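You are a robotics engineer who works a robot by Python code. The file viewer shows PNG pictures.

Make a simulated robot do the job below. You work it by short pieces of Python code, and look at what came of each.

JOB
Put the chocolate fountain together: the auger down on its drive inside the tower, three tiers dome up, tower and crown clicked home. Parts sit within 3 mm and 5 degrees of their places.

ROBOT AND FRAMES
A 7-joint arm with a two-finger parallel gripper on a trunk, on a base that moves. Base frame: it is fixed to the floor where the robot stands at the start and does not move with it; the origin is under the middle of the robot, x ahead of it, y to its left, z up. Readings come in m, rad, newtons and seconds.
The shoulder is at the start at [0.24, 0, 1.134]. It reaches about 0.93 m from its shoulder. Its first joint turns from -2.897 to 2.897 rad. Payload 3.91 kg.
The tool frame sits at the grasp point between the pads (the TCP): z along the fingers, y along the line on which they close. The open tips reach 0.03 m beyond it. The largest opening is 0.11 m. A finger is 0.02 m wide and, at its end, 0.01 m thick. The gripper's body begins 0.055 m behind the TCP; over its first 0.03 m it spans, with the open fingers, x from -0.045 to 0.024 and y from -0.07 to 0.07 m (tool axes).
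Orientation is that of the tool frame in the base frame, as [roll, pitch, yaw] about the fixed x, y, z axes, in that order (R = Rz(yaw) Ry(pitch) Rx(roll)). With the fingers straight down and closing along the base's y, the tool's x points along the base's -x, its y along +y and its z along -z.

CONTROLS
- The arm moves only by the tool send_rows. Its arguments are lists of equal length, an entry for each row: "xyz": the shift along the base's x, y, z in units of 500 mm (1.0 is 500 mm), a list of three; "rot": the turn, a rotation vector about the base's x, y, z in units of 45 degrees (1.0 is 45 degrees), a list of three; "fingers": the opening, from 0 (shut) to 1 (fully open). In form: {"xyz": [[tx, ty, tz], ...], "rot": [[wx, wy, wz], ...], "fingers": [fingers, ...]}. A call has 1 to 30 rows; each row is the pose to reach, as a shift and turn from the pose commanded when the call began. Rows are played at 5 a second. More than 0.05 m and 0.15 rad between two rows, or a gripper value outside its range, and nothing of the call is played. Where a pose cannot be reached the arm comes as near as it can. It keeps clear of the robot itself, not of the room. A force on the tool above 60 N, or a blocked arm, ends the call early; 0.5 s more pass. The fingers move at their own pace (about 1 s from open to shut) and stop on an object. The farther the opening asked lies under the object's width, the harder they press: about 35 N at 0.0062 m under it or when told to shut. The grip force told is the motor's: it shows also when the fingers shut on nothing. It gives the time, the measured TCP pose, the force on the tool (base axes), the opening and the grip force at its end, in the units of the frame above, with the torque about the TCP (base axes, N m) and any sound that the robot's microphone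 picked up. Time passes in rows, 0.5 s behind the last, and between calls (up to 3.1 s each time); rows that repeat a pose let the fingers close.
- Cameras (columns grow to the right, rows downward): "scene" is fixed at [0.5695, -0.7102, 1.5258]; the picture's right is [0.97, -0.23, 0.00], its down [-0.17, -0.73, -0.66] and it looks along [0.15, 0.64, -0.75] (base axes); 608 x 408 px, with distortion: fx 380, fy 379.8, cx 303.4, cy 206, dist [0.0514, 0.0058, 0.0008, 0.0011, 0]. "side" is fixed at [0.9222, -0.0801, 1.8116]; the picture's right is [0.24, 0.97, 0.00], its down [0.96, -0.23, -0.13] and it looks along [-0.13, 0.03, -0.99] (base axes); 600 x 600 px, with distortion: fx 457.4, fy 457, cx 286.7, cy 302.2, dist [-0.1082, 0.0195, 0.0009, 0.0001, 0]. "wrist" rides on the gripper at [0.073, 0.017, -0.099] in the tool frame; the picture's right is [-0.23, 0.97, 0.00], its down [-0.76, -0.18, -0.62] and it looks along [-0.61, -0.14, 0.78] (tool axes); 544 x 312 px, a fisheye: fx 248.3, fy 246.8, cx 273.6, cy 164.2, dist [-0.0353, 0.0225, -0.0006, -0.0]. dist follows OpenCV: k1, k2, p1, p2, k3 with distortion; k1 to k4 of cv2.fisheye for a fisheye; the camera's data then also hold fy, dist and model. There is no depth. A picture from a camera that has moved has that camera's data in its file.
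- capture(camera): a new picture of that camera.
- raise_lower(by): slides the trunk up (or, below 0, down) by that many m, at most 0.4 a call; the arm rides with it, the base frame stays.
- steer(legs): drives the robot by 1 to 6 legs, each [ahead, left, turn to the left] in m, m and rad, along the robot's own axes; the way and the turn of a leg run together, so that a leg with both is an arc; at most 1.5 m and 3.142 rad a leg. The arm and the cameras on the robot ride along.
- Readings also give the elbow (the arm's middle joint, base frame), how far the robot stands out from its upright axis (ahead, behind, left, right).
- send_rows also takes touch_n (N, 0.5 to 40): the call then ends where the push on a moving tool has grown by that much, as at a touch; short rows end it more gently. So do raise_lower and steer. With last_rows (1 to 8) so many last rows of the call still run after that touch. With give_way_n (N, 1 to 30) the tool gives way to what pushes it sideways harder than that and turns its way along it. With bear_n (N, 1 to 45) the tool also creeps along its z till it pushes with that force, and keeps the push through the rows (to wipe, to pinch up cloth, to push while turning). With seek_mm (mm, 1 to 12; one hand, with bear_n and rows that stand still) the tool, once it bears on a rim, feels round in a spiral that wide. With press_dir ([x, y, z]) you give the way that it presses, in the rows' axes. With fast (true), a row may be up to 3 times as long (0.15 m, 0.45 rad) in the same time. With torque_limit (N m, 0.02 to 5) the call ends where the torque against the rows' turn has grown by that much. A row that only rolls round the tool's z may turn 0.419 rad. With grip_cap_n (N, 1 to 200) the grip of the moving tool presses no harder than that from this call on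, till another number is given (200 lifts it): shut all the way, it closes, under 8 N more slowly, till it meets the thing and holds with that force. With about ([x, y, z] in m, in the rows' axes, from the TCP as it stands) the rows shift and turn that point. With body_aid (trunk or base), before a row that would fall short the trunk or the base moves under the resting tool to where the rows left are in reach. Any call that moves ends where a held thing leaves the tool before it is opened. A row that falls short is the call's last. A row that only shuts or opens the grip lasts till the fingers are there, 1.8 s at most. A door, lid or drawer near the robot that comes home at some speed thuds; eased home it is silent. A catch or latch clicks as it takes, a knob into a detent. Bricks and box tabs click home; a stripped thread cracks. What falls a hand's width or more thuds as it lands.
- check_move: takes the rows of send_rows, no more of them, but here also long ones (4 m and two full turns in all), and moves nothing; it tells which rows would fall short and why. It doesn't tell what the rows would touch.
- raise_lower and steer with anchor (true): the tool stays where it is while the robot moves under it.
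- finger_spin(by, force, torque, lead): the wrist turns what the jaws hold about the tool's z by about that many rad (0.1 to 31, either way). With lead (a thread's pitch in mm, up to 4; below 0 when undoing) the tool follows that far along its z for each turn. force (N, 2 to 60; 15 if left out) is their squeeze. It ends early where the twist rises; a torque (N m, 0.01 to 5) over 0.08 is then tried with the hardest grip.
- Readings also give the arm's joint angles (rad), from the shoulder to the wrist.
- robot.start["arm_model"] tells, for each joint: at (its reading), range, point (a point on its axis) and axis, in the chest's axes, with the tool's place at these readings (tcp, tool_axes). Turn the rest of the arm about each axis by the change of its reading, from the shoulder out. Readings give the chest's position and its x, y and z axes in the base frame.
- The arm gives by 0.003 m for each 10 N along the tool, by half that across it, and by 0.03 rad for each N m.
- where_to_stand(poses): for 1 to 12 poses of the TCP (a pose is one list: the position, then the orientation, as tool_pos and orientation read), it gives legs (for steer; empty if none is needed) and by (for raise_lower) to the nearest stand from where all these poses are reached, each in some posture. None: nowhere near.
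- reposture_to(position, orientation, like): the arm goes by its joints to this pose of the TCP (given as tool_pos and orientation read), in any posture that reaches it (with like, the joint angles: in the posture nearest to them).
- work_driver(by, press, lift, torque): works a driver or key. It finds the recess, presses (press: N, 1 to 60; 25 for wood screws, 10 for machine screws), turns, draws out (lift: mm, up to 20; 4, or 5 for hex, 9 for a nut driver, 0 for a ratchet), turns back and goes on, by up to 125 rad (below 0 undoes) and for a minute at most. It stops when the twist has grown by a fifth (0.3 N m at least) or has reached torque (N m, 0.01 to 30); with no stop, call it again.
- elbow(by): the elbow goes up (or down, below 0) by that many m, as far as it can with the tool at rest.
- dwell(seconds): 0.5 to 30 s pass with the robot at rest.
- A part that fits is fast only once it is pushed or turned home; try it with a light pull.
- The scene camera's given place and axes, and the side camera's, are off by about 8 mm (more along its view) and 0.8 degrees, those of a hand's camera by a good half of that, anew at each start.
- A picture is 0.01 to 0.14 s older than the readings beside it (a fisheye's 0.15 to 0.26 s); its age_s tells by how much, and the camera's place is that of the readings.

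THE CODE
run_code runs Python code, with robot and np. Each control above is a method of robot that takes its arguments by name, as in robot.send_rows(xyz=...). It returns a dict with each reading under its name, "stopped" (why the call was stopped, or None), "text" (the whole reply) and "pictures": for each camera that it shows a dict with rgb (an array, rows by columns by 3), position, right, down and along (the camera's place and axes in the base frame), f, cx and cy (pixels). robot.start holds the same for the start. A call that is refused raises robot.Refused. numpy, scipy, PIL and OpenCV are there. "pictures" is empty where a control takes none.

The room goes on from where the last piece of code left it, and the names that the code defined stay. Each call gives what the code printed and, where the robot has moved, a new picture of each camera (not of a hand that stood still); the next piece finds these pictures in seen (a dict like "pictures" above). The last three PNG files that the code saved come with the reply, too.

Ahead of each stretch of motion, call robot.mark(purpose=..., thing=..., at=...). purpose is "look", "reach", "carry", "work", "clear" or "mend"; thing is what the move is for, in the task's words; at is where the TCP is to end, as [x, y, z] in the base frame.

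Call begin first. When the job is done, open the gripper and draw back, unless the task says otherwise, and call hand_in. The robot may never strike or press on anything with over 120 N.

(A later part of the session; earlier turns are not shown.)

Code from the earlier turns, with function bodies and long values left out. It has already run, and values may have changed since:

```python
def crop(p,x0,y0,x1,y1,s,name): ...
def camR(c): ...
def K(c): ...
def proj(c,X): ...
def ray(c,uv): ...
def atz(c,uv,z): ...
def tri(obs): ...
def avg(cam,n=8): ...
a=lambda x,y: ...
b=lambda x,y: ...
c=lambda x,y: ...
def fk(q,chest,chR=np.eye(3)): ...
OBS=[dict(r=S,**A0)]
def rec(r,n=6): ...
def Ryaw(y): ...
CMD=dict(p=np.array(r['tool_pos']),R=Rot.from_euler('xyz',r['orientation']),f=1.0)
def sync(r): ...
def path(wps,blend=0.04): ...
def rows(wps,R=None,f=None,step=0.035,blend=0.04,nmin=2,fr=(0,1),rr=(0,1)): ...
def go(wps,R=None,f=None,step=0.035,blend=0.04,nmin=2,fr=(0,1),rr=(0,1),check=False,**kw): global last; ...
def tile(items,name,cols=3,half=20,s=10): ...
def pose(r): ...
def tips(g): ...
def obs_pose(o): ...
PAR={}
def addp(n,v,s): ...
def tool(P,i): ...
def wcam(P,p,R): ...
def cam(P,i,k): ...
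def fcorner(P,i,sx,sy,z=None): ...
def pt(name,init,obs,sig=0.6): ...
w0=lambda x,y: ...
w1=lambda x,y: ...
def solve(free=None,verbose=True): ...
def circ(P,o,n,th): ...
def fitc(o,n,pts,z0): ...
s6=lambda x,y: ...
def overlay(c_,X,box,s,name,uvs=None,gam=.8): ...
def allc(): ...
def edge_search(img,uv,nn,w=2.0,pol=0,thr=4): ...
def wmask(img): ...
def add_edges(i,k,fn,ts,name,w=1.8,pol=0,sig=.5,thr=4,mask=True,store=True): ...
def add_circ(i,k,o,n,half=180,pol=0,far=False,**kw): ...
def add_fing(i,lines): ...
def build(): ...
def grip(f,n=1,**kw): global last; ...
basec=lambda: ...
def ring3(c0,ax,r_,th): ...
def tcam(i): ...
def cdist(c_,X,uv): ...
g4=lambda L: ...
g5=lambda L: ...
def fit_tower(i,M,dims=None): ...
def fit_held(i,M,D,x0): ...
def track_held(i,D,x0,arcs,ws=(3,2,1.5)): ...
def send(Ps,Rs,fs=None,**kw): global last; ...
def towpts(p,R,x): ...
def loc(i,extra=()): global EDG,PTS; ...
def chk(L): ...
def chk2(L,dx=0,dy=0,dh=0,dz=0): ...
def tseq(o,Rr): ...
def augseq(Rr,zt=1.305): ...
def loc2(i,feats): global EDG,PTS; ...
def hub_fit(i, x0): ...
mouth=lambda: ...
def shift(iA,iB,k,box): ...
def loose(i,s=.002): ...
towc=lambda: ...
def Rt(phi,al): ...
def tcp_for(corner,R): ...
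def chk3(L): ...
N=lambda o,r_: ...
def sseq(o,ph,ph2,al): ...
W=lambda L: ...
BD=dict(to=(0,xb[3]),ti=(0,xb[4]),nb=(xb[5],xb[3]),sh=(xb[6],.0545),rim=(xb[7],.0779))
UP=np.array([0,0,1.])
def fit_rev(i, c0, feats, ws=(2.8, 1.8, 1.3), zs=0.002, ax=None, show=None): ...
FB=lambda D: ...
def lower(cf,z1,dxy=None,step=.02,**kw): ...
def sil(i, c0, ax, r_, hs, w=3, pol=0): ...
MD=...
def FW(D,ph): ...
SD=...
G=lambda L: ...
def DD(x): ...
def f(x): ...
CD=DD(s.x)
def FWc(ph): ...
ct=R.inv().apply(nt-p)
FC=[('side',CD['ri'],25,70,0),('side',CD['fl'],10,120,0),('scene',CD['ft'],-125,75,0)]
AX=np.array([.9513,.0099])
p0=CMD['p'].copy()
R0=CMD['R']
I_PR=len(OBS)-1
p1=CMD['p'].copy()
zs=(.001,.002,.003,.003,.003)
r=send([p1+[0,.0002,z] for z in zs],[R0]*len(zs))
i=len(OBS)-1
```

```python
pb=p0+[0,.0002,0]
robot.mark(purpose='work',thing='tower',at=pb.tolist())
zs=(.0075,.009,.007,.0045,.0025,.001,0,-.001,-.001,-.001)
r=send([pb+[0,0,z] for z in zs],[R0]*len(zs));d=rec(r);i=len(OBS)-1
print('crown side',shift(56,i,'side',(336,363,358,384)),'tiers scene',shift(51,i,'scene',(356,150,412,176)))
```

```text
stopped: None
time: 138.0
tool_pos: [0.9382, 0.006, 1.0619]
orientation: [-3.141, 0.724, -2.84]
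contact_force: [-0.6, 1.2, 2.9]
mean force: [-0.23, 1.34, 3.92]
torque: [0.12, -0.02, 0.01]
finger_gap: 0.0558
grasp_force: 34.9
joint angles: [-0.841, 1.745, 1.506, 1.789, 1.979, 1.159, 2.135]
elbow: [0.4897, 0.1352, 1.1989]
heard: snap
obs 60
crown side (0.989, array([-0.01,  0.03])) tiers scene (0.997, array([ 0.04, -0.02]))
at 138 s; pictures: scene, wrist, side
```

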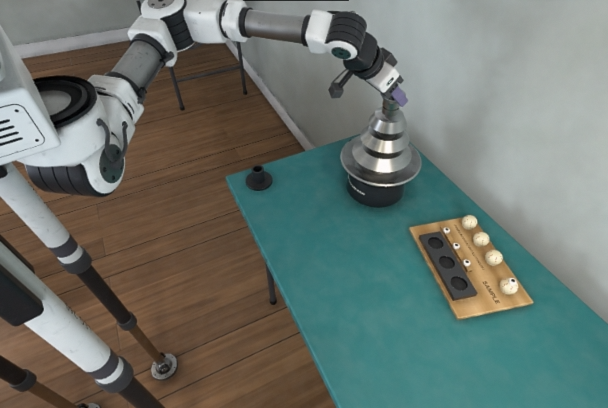

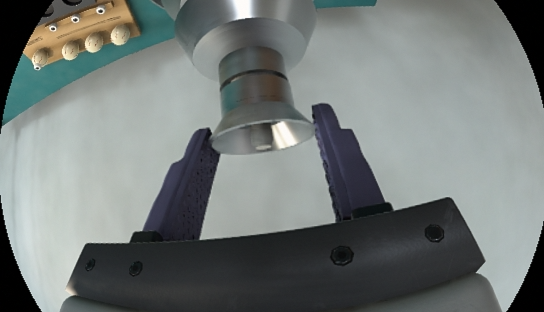

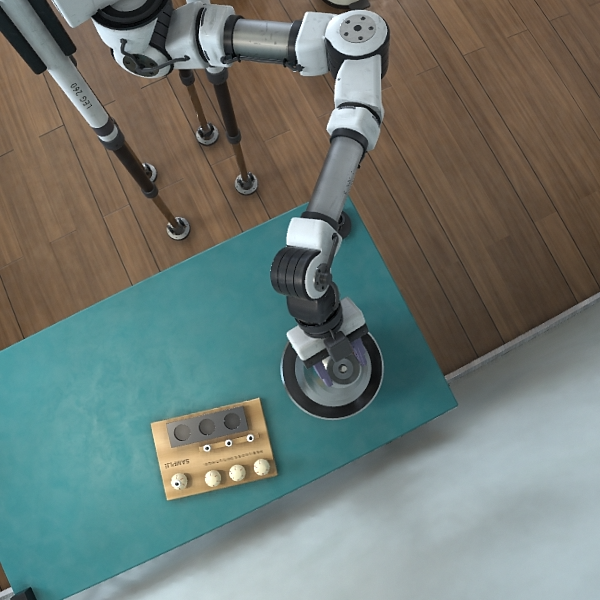

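```python
seq=[(.0003,-.0004),(.0004,.0004),(.0004,.0012),(.0004,.002),(.0003,.0028),(.0002,.0035),(.0001,.004),(.0001,.0044),(.0001,.0044),(.0001,.0044),(.0001,.0044)]
r=send([pb+[0,y,z] for y,z in seq],[R0]*len(seq));d=rec(r);i=len(OBS)-1
print('crown side',shift(56,i,'side',(336,363,358,384)),'tiers scene',shift(51,i,'scene',(356,150,412,176)),'tier vs hand',shift(60,i,'wrist',(195,10,310,70)),'crown in hand',shift(60,i,'wrist',(225,85,300,145)))
```

```text
stopped: None
time: 140.3
tool_pos: [0.9387, 0.0062, 1.0613]
orientation: [-3.139, 0.717, -2.839]
contact_force: [-1.2, 0.9, -4.7]
mean force: [-0.08, 0.02, -4.44]
torque: [-0.01, 0.08, 0.0]
finger_gap: 0.0558
grasp_force: 34.5
joint angles: [-0.841, 1.747, 1.503, 1.782, 1.969, 1.162, 2.143]
elbow: [0.4883, 0.1335, 1.1986]
heard: pop
obs 61
crown side (0.905, array([0.42, 0.14])) tiers scene (0.993, array([ 0.13, -0.32])) tier vs hand (0.998, array([ 0.08, -0.01])) crown in hand (0.994, array([-0.14,  0.  ]))
at 140 s; pictures: scene, wrist, side
```

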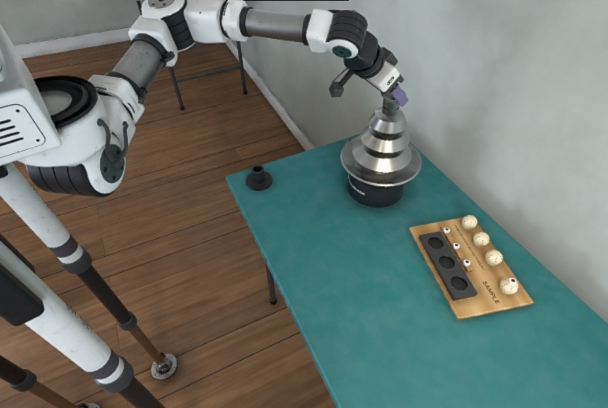

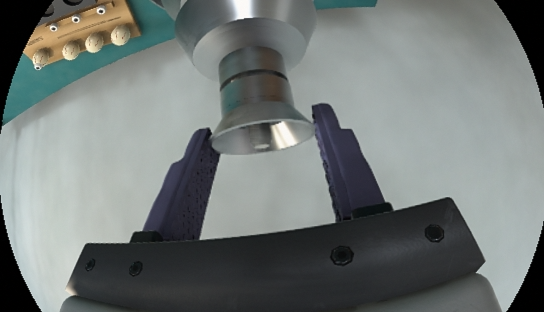

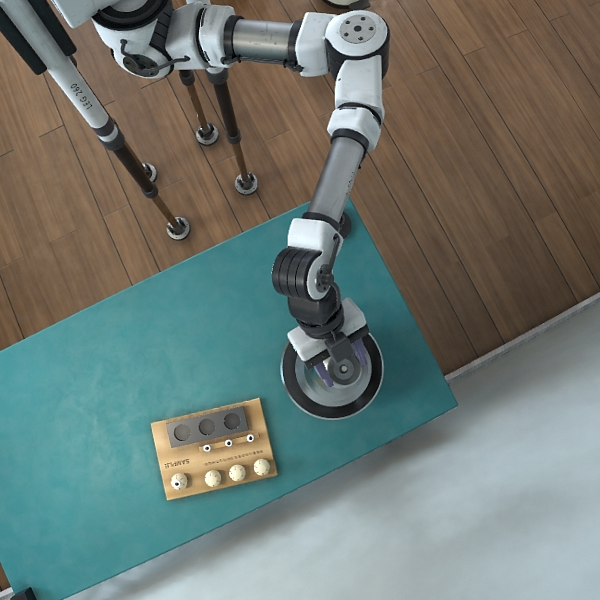

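```python
pb=p0+[-.0001,.0001,0]
zs=(.007,.010,.012,.009,.006,.003,.001,-.001,-.003,-.005,-.0065,-.0065,-.0065)
r=send([pb+[0,0,z] for z in zs],[R0]*len(zs));d=rec(r);i=len(OBS)-1
print('crown side',shift(56,i,'side',(336,363,358,384)),'tiers scene',shift(51,i,'scene',(356,150,412,176)),'crown in hand',shift(60,i,'wrist',(225,85,300,145)))
```

```text
stopped: None
time: 143.0
tool_pos: [0.9378, 0.0064, 1.0612]
orientation: [-3.14, 0.733, -2.84]
contact_force: [-1.8, 1.2, 12.9]
mean force: [-2.34, 1.32, 12.2]
torque: [0.07, -0.14, -0.03]
finger_gap: 0.0557
grasp_force: 34.6
joint angles: [-0.843, 1.745, 1.51, 1.792, 1.991, 1.15, 2.128]
elbow: [0.4899, 0.1362, 1.1981]
heard: snap
obs 62
crown side (0.988, array([-0.07,  0.06])) tiers scene (0.997, array([0.09, 0.02])) crown in hand (0.993, array([-0.07,  0.23]))
at 143 s; pictures: scene, wrist, side
```

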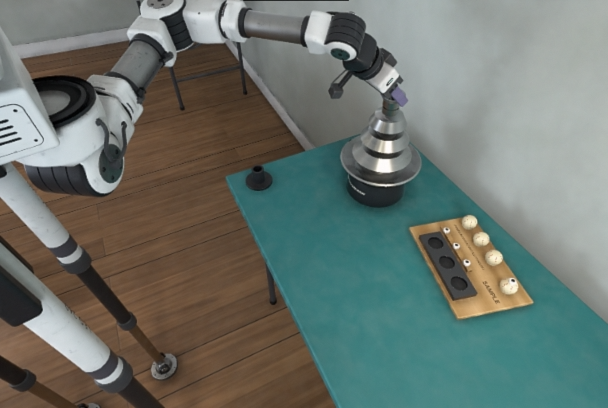

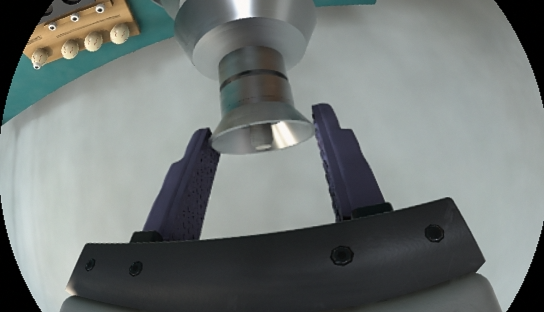

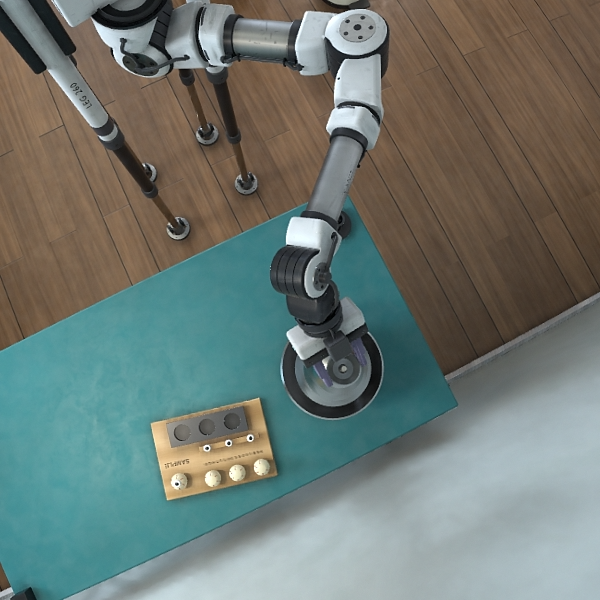

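```python
zs=(-.005,-.0035,-.002,-.001,0,.001,.001,.001,.001)
r=send([pb+[0,0,z] for z in zs],[R0]*len(zs));d=rec(r);i=len(OBS)-1
print('crown side',shift(62,i,'side',(336,363,358,384)),'tiers scene',shift(62,i,'scene',(356,150,412,176)))
```

```text
stopped: None
time: 144.9
tool_pos: [0.938, 0.0065, 1.0614]
orientation: [-3.139, 0.719, -2.839]
contact_force: [-0.6, 0.1, -1.5]
mean force: [-0.03, 0.35, -0.3]
torque: [-0.1, -0.07, -0.06]
finger_gap: 0.0557
grasp_force: 34.6
joint angles: [-0.843, 1.749, 1.506, 1.787, 1.97, 1.157, 2.138]
elbow: [0.4902, 0.1395, 1.199]
heard: pop
obs 63
crown side (0.995, array([-0.03,  0.01])) tiers scene (1.0, array([-0.02,  0.01]))
at 145 s; pictures: scene, wrist, side
```

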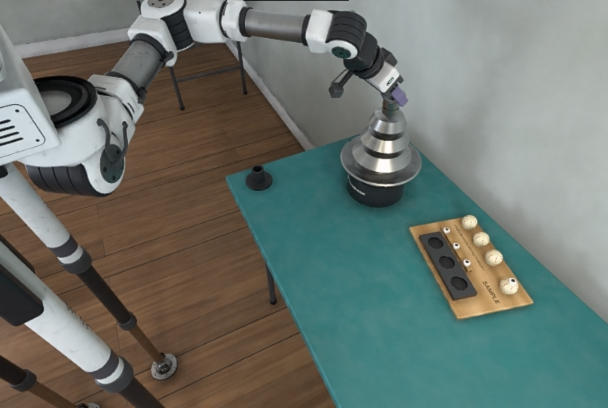

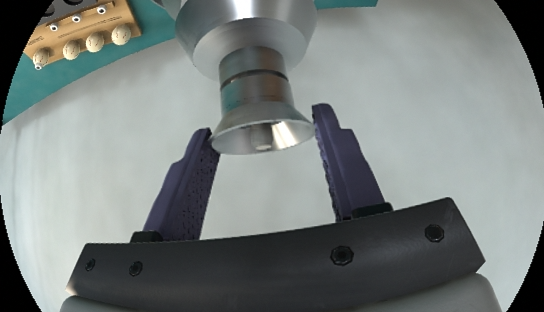

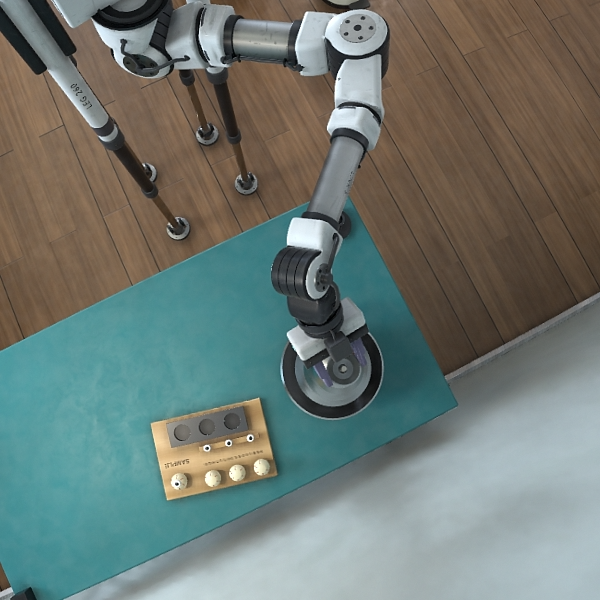

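```python
robot.mark(purpose='work',thing='tower',at=pb.tolist())
zs=(0,-.001,-.002,-.003,-.003,-.003)
r=send([pb+[0,0,z] for z in zs],[R0]*len(zs));d=rec(r)
if 'snap' in r['text'] and 'pop' not in r['text']:
    robot.mark(purpose='clear',thing='crown',at=(pb+R0.apply([0,0,-.1])).tolist())
    pp=CMD['p'].copy()
    r=send([pp],[R0],[.72]);d=rec(r);i=len(OBS)-1
    print('crown side',shift(62,i,'side',(336,363,358,384)),'tiers scene',shift(62,i,'scene',(356,150,412,176)))
    overlay(cam(PAR,i,'wrist'),None,(170,0,350,180),6,'a.png')
```

```text
stopped: None
time: 146.2
tool_pos: [0.9377, 0.0065, 1.0612]
orientation: [-3.139, 0.731, -2.839]
contact_force: [0.8, 0.3, 8.3]
mean force: [0.89, 0.14, 7.91]
torque: [0.06, -0.12, -0.05]
finger_gap: 0.0557
grasp_force: 34.5
joint angles: [-0.845, 1.747, 1.51, 1.792, 1.983, 1.15, 2.131]
elbow: [0.4842, 0.1361, 1.1998]
heard: snap
obs 64
stopped: None
time: 148.2
tool_pos: [0.938, 0.0066, 1.0614]
orientation: [-3.139, 0.729, -2.839]
contact_force: [0.1, 0.7, 1.1]
mean force: [-0.02, -0.22, -0.55]
torque: [-0.03, 0.0, -0.01]
finger_gap: 0.0796
grasp_force: 0.1
joint angles: [-0.845, 1.749, 1.508, 1.792, 1.979, 1.152, 2.133]
elbow: [0.4871, 0.1379, 1.1995]
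heard: pop
obs 65
crown side (0.99, array([0.03, 0.02])) tiers scene (0.999, array([-0.02,  0.02]))
at 148 s; pictures: scene, wrist, side, a.png
```

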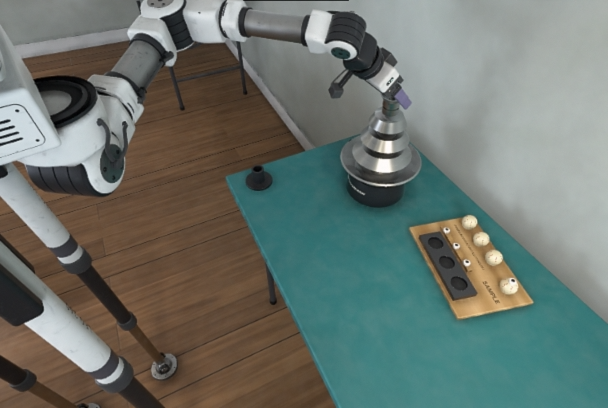

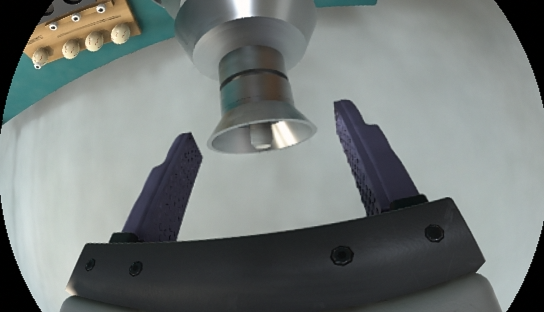

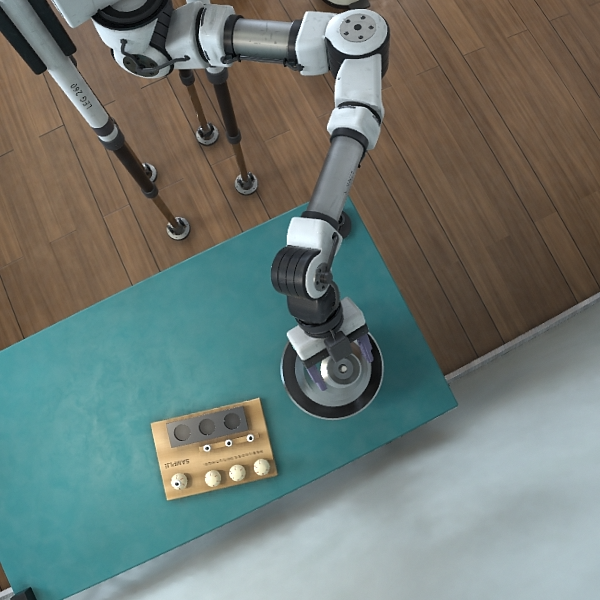

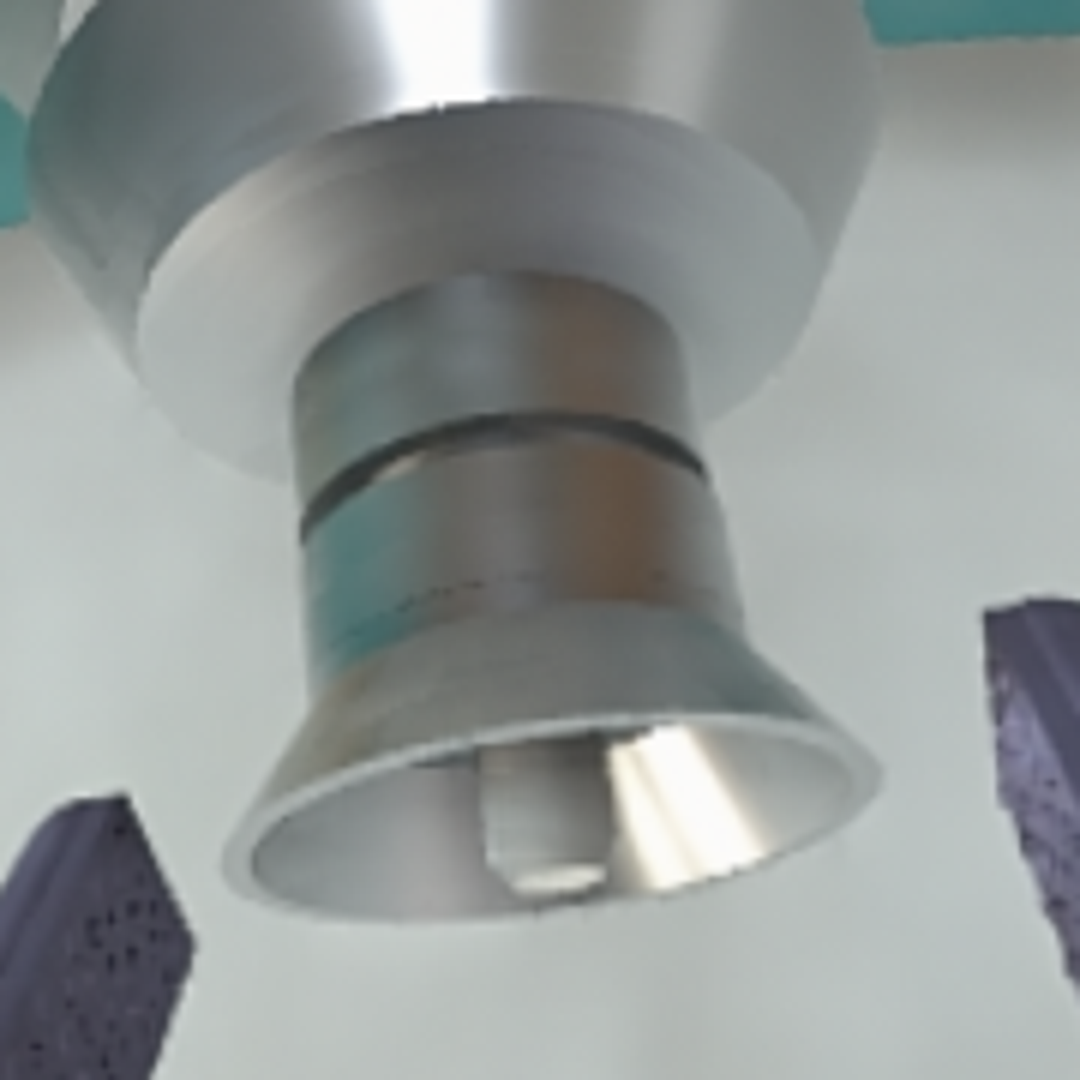

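```python
i=len(OBS)-1;p,R=tool(PAR,i);fw3=np.array([np.cos(.3),np.sin(.3),0])
nt=fit_rev(i,p+R.apply(ct)+[0,0,-.0007],FWc(.3),ws=(3,2,1.3),zs=.003)
CMD['p']=p.copy();R0=CMD['R']
pt0=tcp_for(nt,R);print(pt0-p)
robot.mark(purpose='mend',thing='tower and crown',at=pt0.tolist())
up=pt0+[0,0,.005]
r=send([p+(up-p)*.4,p+(up-p)*.85,up,up],[R0]*4,[.72,.72,.68,.6])
r=send([up],[R0],[.455])
zs=(.003,.001,-.001,-.0025,-.0035,-.0035,-.0035)
r=send([pt0+[0,0,z] for z in zs],[R0]*len(zs));d=rec(r);i=len(OBS)-1
print('tiers scene',shift(62,i,'scene',(356,150,412,176)))
overlay(cam(PAR,i,'wrist'),None,(170,0,350,180),6,'a.png')
```

```text
fit [0.9521 0.0106 1.0458] dr [-0.3  0.1 -1.   0.3] rms 0.33 [13, 24, 15, 10]
[0.0019 0.0005 0.0134]
stopped: None
time: 149.7
tool_pos: [0.9395, 0.0063, 1.0744]
orientation: [-3.136, 0.716, -2.836]
contact_force: [-0.1, -0.1, -0.5]
torque: [-0.01, 0.0, 0.01]
finger_gap: 0.0658
grasp_force: 0.1
joint angles: [-0.838, 1.766, 1.487, 1.77, 1.937, 1.168, 2.155]
elbow: [0.4926, 0.1341, 1.2059]
stopped: None
time: 150.6
tool_pos: [0.9394, 0.0065, 1.0744]
orientation: [-3.135, 0.718, -2.836]
contact_force: [0.7, 0.8, 0.1]
mean force: [0.04, 0.27, 0.53]
torque: [0.01, -0.01, -0.01]
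finger_gap: 0.0493
grasp_force: 0.1
joint angles: [-0.838, 1.768, 1.487, 1.772, 1.939, 1.166, 2.155]
elbow: [0.4926, 0.1341, 1.2059]
stopped: None
time: 152.3
tool_pos: [0.9383, 0.0092, 1.0728]
orientation: [-3.126, 0.728, -2.829]
contact_force: [-3.4, 4.5, 13.6]
mean force: [-1.9, 4.4, 12.79]
torque: [-0.22, -0.18, 0.03]
finger_gap: 0.0492
grasp_force: 0.0
joint angles: [-0.845, 1.761, 1.491, 1.777, 1.953, 1.155, 2.147]
elbow: [0.4869, 0.1369, 1.2023]
heard: snap
obs 66
tiers scene (0.998, array([-0.05,  0.14]))
at 152 s; pictures: scene, wrist, side, a.png
```

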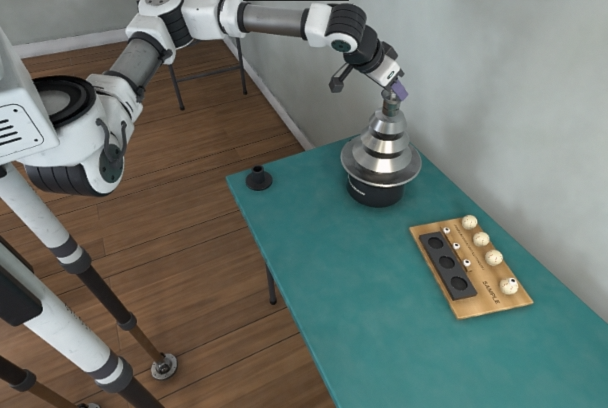

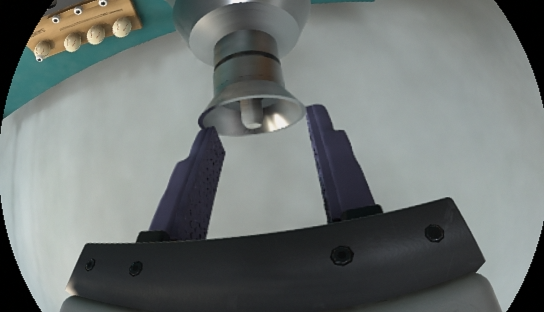

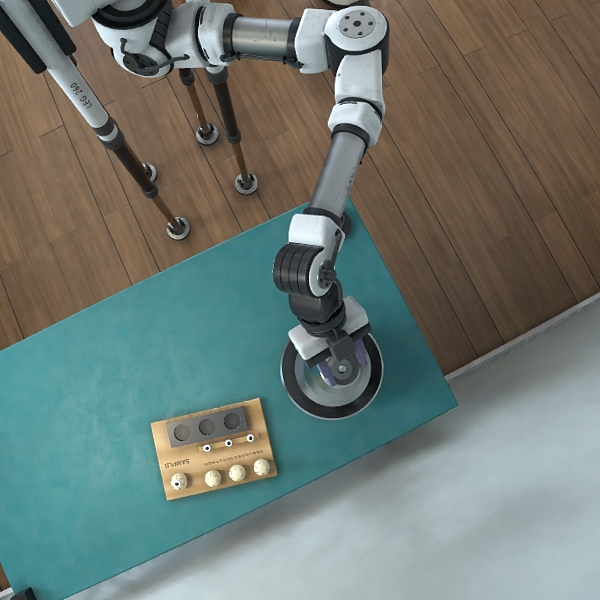

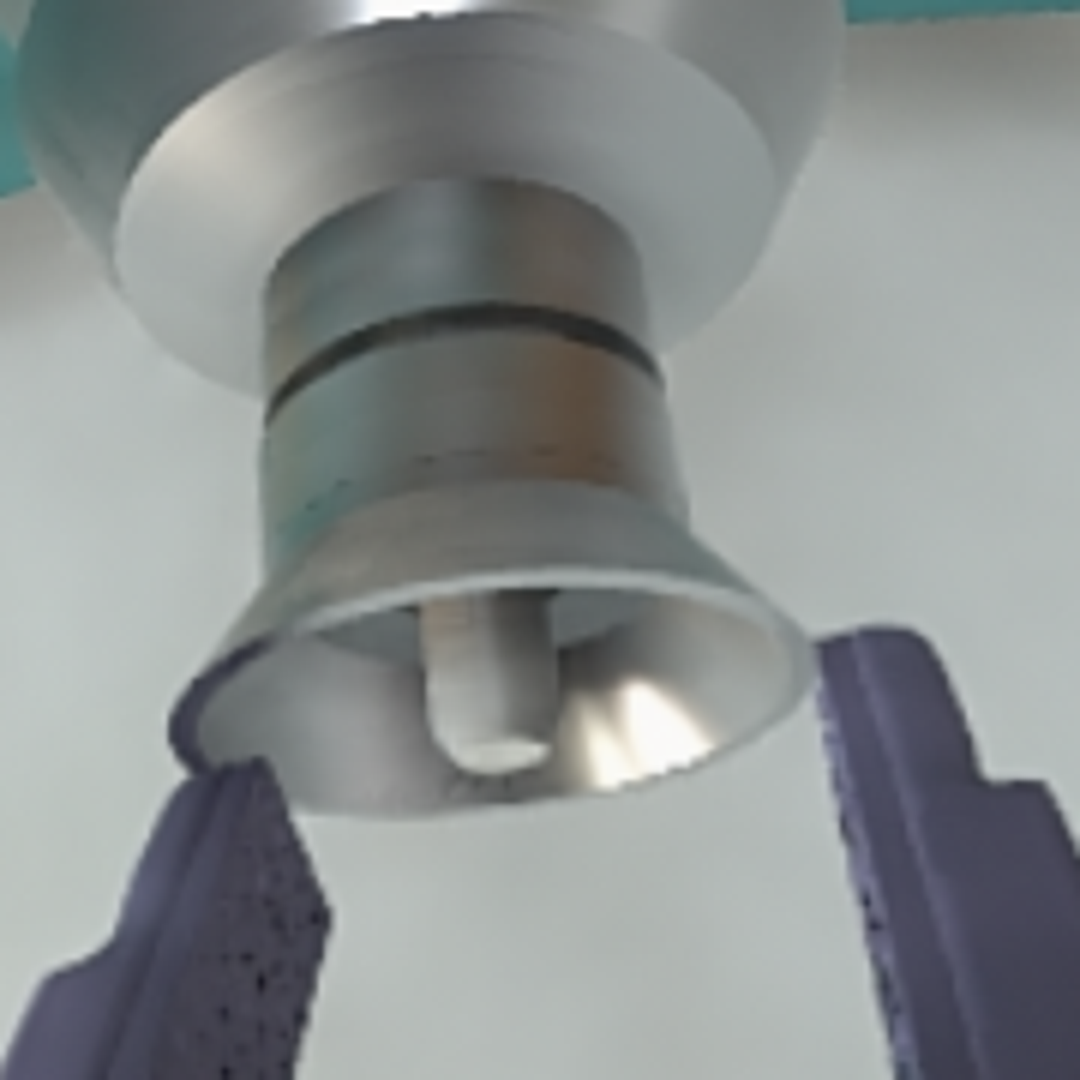

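```python
robot.mark(purpose='clear',thing='crown',at=(pt0+[0,0,.02]).tolist())
zs=(-.002,0,.002,.004,.007,.011,.016,.016,.016)
r=send([pt0+[0,min(.0006,.0002*(k+1)),z] for k,z in enumerate(zs)],[R0]*len(zs));d=rec(r);i=len(OBS)-1
print('crown side',shift(65,i,'side',(336,363,356,382)),'tiers scene',shift(62,i,'scene',(356,150,412,176)))
overlay(cam(PAR,i,'wrist'),None,(170,0,350,180),6,'a.png')
```

```text
stopped: None
time: 154.2
tool_pos: [0.9404, 0.0078, 1.0857]
orientation: [-3.135, 0.715, -2.837]
contact_force: [-0.6, 0.3, 0.7]
mean force: [-0.28, -0.54, -0.17]
torque: [0.0, -0.01, 0.04]
finger_gap: 0.0498
grasp_force: 0.0
joint angles: [-0.838, 1.784, 1.473, 1.758, 1.913, 1.175, 2.171]
elbow: [0.4892, 0.1322, 1.2128]
heard: pop
obs 67
crown side (0.787, array([-1.03, -0.27])) tiers scene (0.999, array([-0.21, -0.06]))
at 154 s; pictures: scene, wrist, side, a.png
```

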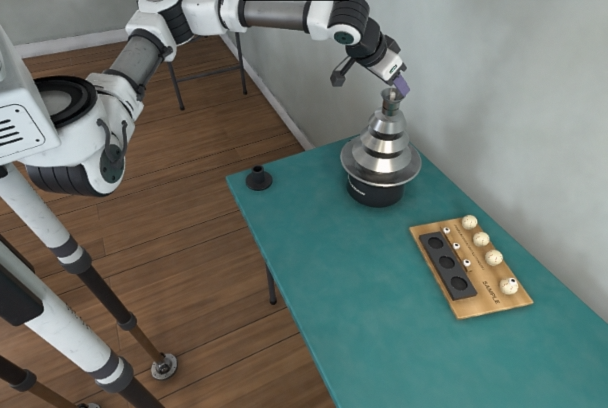

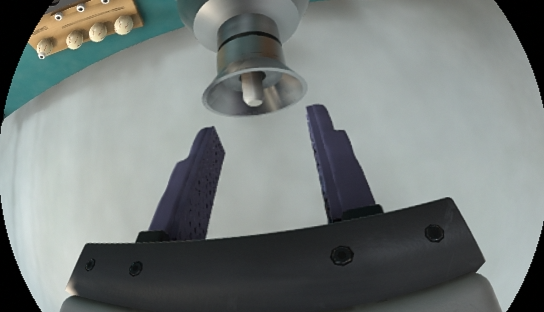

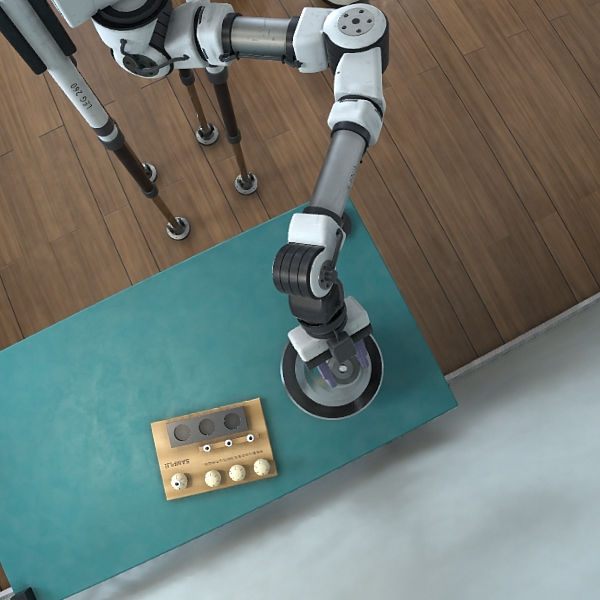

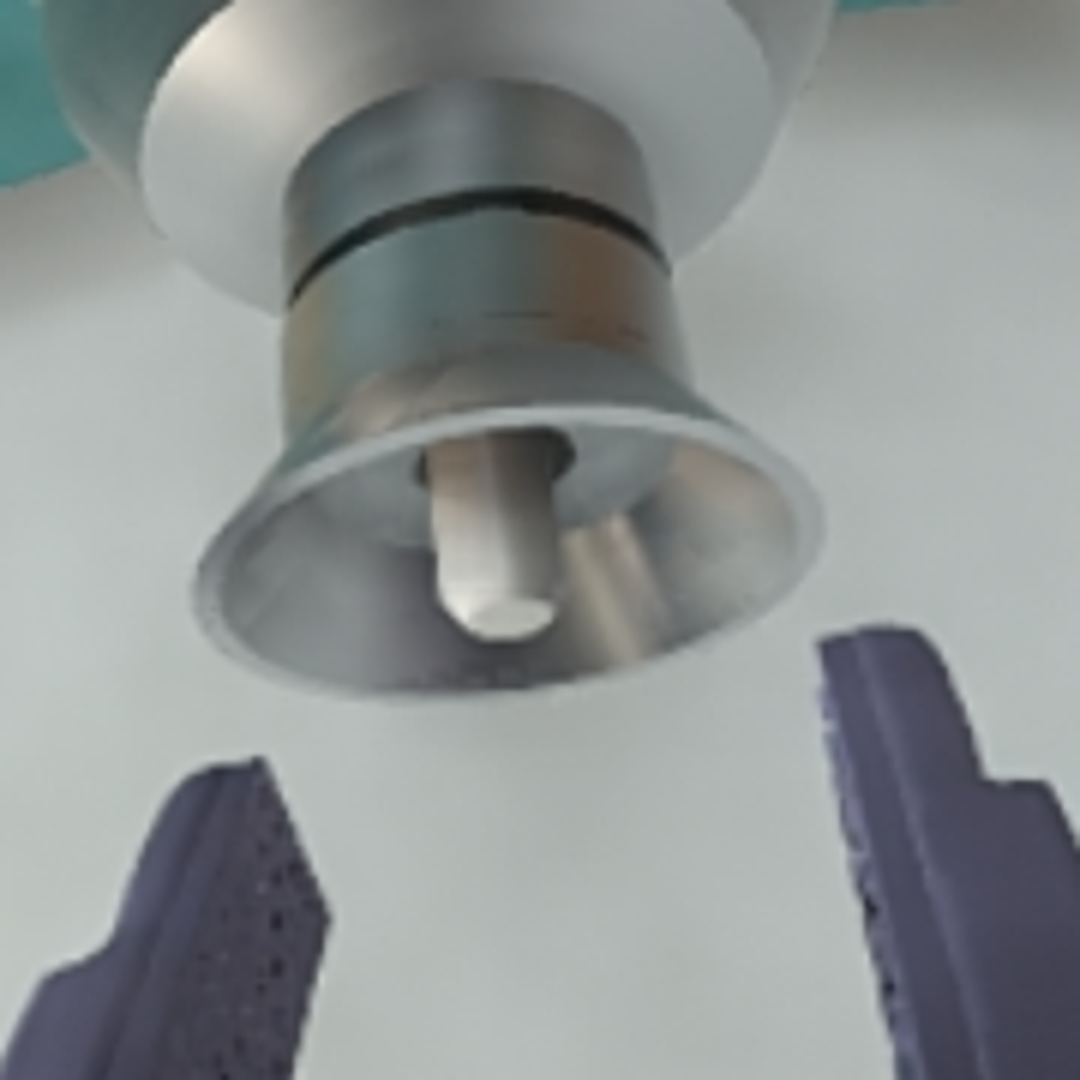

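```python
print(repr(OBS[67]['r'].get('heard')))
r=robot.dwell(seconds=1.0);print(r['text']);d=rec(r);i=len(OBS)-1
print('auger',shift(67,i,'wrist',(238,70,268,110)),'crown',shift(67,i,'wrist',(200,50,240,115)),'tier',shift(67,i,'wrist',(185,0,305,40)))
def survey(j):
    o={}
    for n,D,z in(('big',BD,.9159),('mid',MD,.9659),('small',SD,1.0122)):
        o[n]=fit_rev(j,np.r_[AX,z],[('side',D['rim'],15,100,0),('scene',D['rim'],-110,80,0)]+([('scene',D['sh'],-100,70,0)] if n=='small' else []),ws=(1.5,1.2))
    o['crown']=fit_rev(j,np.r_[AX,1.044],FC[:2],ws=(1.5,1.2),zs=1e-5)
    return o
import io,contextlib
for j in(51,54,56,57,58,60,62,63,64,65,66,67):
    with contextlib.redirect_stdout(io.StringIO()): o=survey(j)
    print(j,{k:np.round((v-np.r_[AX,0])*1e3,1).tolist() for k,v in o.items()})
tile([(OBS[j]['wrist'],(258,112)) for j in(56,57,58,59,60,61,62,63,64,65)],'a.png',4,48,4)
```

```text
'pop'
time: 155.4
tool_pos: [0.9403, 0.0078, 1.0857]
orientation: [-3.133, 0.717, -2.836]
contact_force: [-0.2, 0.1, 0.1]
mean force: [-0.04, -0.1, 0.19]
torque: [0.0, 0.02, 0.01]
finger_gap: 0.0498
grasp_force: 0.0
joint angles: [-0.838, 1.784, 1.473, 1.759, 1.915, 1.175, 2.169]
elbow: [0.4892, 0.1322, 1.2128]
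trunk travel left (down, up): [-0.649, 0.034]
robot x, y, heading: [0.1108, -0.2701, 0.372]
stands out: [0.905, 0.34, 0.34, 0.34]
chest position: [0.2393, -0.2198, 1.1335]
chest axes: [[0.9321, 0.3623, 0.0], [-0.3623, 0.9321, 0.0], [0.0, 0.0, 1.0]]
obs 68
auger (0.984, array([ 0.71, -0.11])) crown (0.994, array([-0.42,  0.  ])) tier (0.998, array([-0.3 ,  0.03]))
51 {'big': [-0.3, 0.0, 915.7], 'mid': [-0.6, -0.2, 965.9], 'small': [-0.1, -0.1, 1012.4], 'crown': [-1.2, 0.6, 1044.0]}
54 {'big': [-0.3, 0.0, 915.8], 'mid': [-0.7, -0.2, 966.0], 'small': [-0.3, -0.6, 1012.9], 'crown': [0.7, 3.0, 1044.0]}
56 {'big': [-0.3, 0.0, 915.7], 'mid': [-0.6, -0.3, 965.9], 'small': [-0.2, -0.1, 1012.5], 'crown': [0.0, 0.2, 1044.0]}
57 {'big': [-0.3, 0.0, 915.8], 'mid': [-0.6, -0.3, 966.0], 'small': [-0.2, -0.1, 1012.5], 'crown': [-0.0, 0.2, 1044.0]}
58 {'big': [-0.4, -0.0, 915.5], 'mid': [-0.8, -0.5, 965.9], 'small': [-0.3, -0.5, 1012.4], 'crown': [-0.4, -0.3, 1044.0]}
60 {'big': [0.0, 0.1, 915.8], 'mid': [-0.1, -0.3, 965.8], 'small': [-0.1, -0.1, 1012.5], 'crown': [0.1, 0.1, 1044.0]}
62 {'big': [0.1, -0.0, 915.9], 'mid': [-0.2, -0.6, 966.1], 'small': [0.0, 0.1, 1012.4], 'crown': [0.1, 0.1, 1044.0]}
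63 {'big': [0.0, -0.0, 915.8], 'mid': [-0.2, -0.6, 966.1], 'small': [-0.2, -0.1, 1012.4], 'crown': [0.2, 0.1, 1044.0]}
64 {'big': [0.1, 0.0, 915.8], 'mid': [-0.1, -0.5, 966.0], 'small': [-0.0, -0.0, 1012.5], 'crown': [0.0, 0.1, 1044.0]}
65 {'big': [0.1, 0.0, 915.6], 'mid': [-0.3, -0.3, 965.9], 'small': [0.1, -0.5, 1012.7], 'crown': [0.2, 0.2, 1044.0]}
66 {'big': [0.1, -0.4, 915.4], 'mid': [-0.2, -0.7, 965.9], 'small': [0.2, -1.2, 1012.6], 'crown': [0.5, -1.8, 1044.0]}
67 {'big': [-0.3, 0.3, 915.8], 'mid': [-0.7, 0.6, 965.8], 'small': [-0.4, 0.1, 1012.6], 'crown': [-0.1, -0.1, 1044.0]}
at 155 s; pictures: scene, wrist, side, a.png
```

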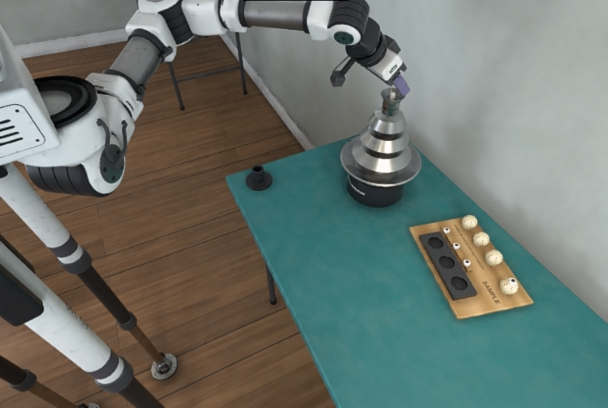

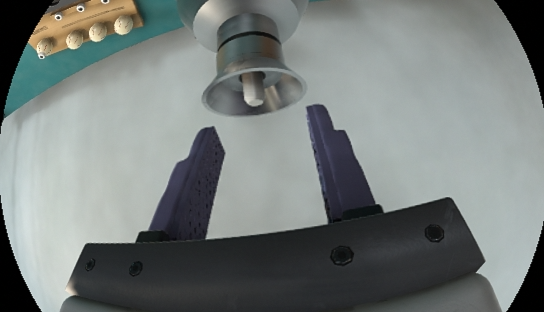

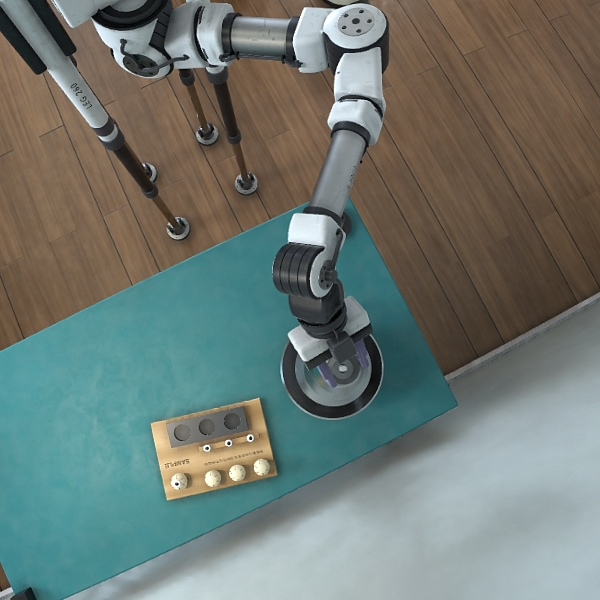

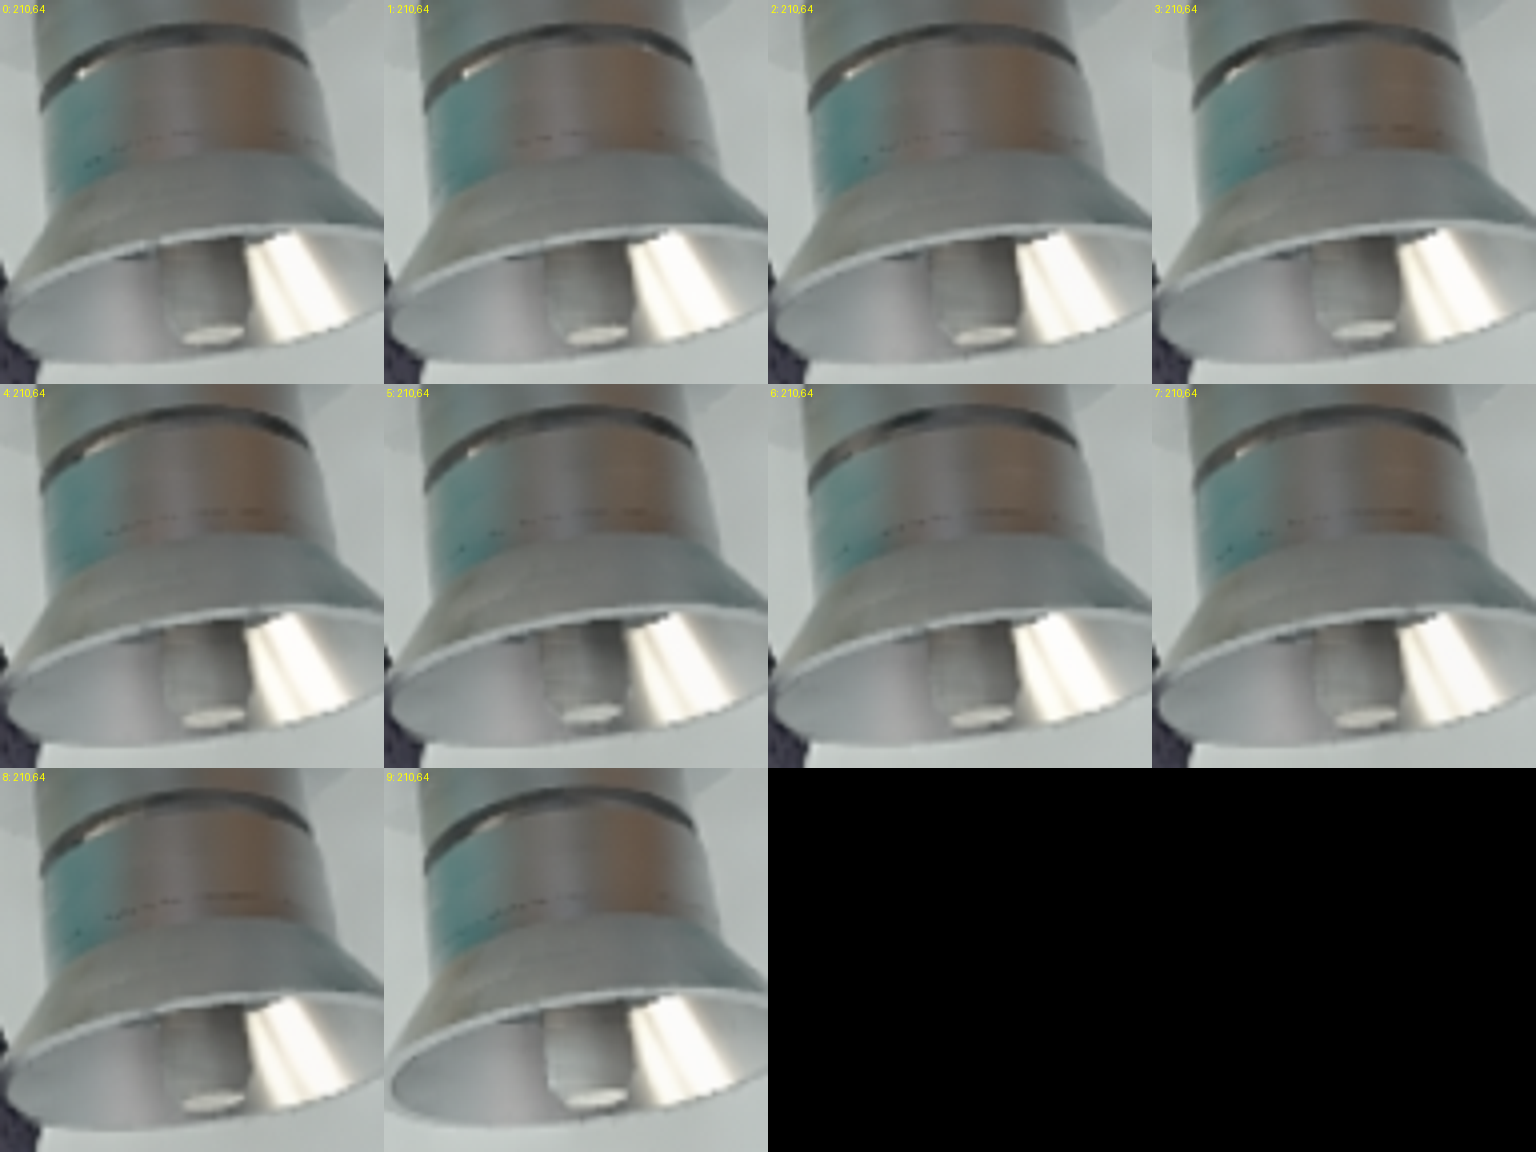

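```python
print(CMD, pt0, R0, UP)
print(BD,MD,SD,CD)
from PIL import Image
for c in ('scene','side','wrist'):
    r=robot.capture(camera=c)
    im=r['pictures'][c]['rgb']
    Image.fromarray(im).resize((im.shape[1]*2,im.shape[0]*2),Image.LANCZOS).save(f'/tmp/{c}.png')
print(r['text'])
```

```text
{'p': array([0.9401, 0.0075, 1.0908]), 'R': Rotation.from_matrix(array([[-0.7182, -0.2955,  0.6299],
                            [-0.2222,  0.9553,  0.1949],
                            [-0.6594,  0.    , -0.7518]])), 'f': 0.455} [0.9401 0.0069 1.0748] Rotation.from_matrix(array([[-0.7182, -0.2955,  0.6299],
                            [-0.2222,  0.9553,  0.1949],
                            [-0.6594,  0.    , -0.7518]])) [0. 0. 1.]
{'to': (0, np.float64(0.025770518371591833)), 'ti': (0, np.float64(0.02195409389751056)), 'nb': (np.float64(0.014960310961599544), np.float64(0.025770518371591833)), 'sh': (np.float64(0.02255477343574382), 0.0545), 'rim': (np.float64(0.046235167036178575), 0.0779)} {'to': (0, 0.0228), 'ti': (0, 0.019), 'nb': (0.015, 0.0228), 'sh': (0.0226, 0.0444), 'rim': (0.0462, 0.0619)} {'to': (0, 0.0197), 'ti': (0, 0.0161), 'nb': (0.015, 0.0197), 'sh': (0.0226, 0.0348), 'rim': (0.0462, 0.047)} {'rim': (0, np.float64(0.029184456750124883)), 'ri': (np.float64(-8.923780542006128e-06), np.float64(0.026310129421055872)), 'fl': (np.float64(0.013242436253449532), np.float64(0.017759982443422508)), 'ho': (np.float64(0.013242436253449532), np.float64(0.007755226240620131)), 'wa': (np.float64(0.012784509467086261), np.float64(0.02011639734664998)), 'ft': (np.float64(0.027826851066011196), np.float64(0.02011639734664998))}
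taken
at 155 s; pictures: scene.png, side.png, wrist.png
```

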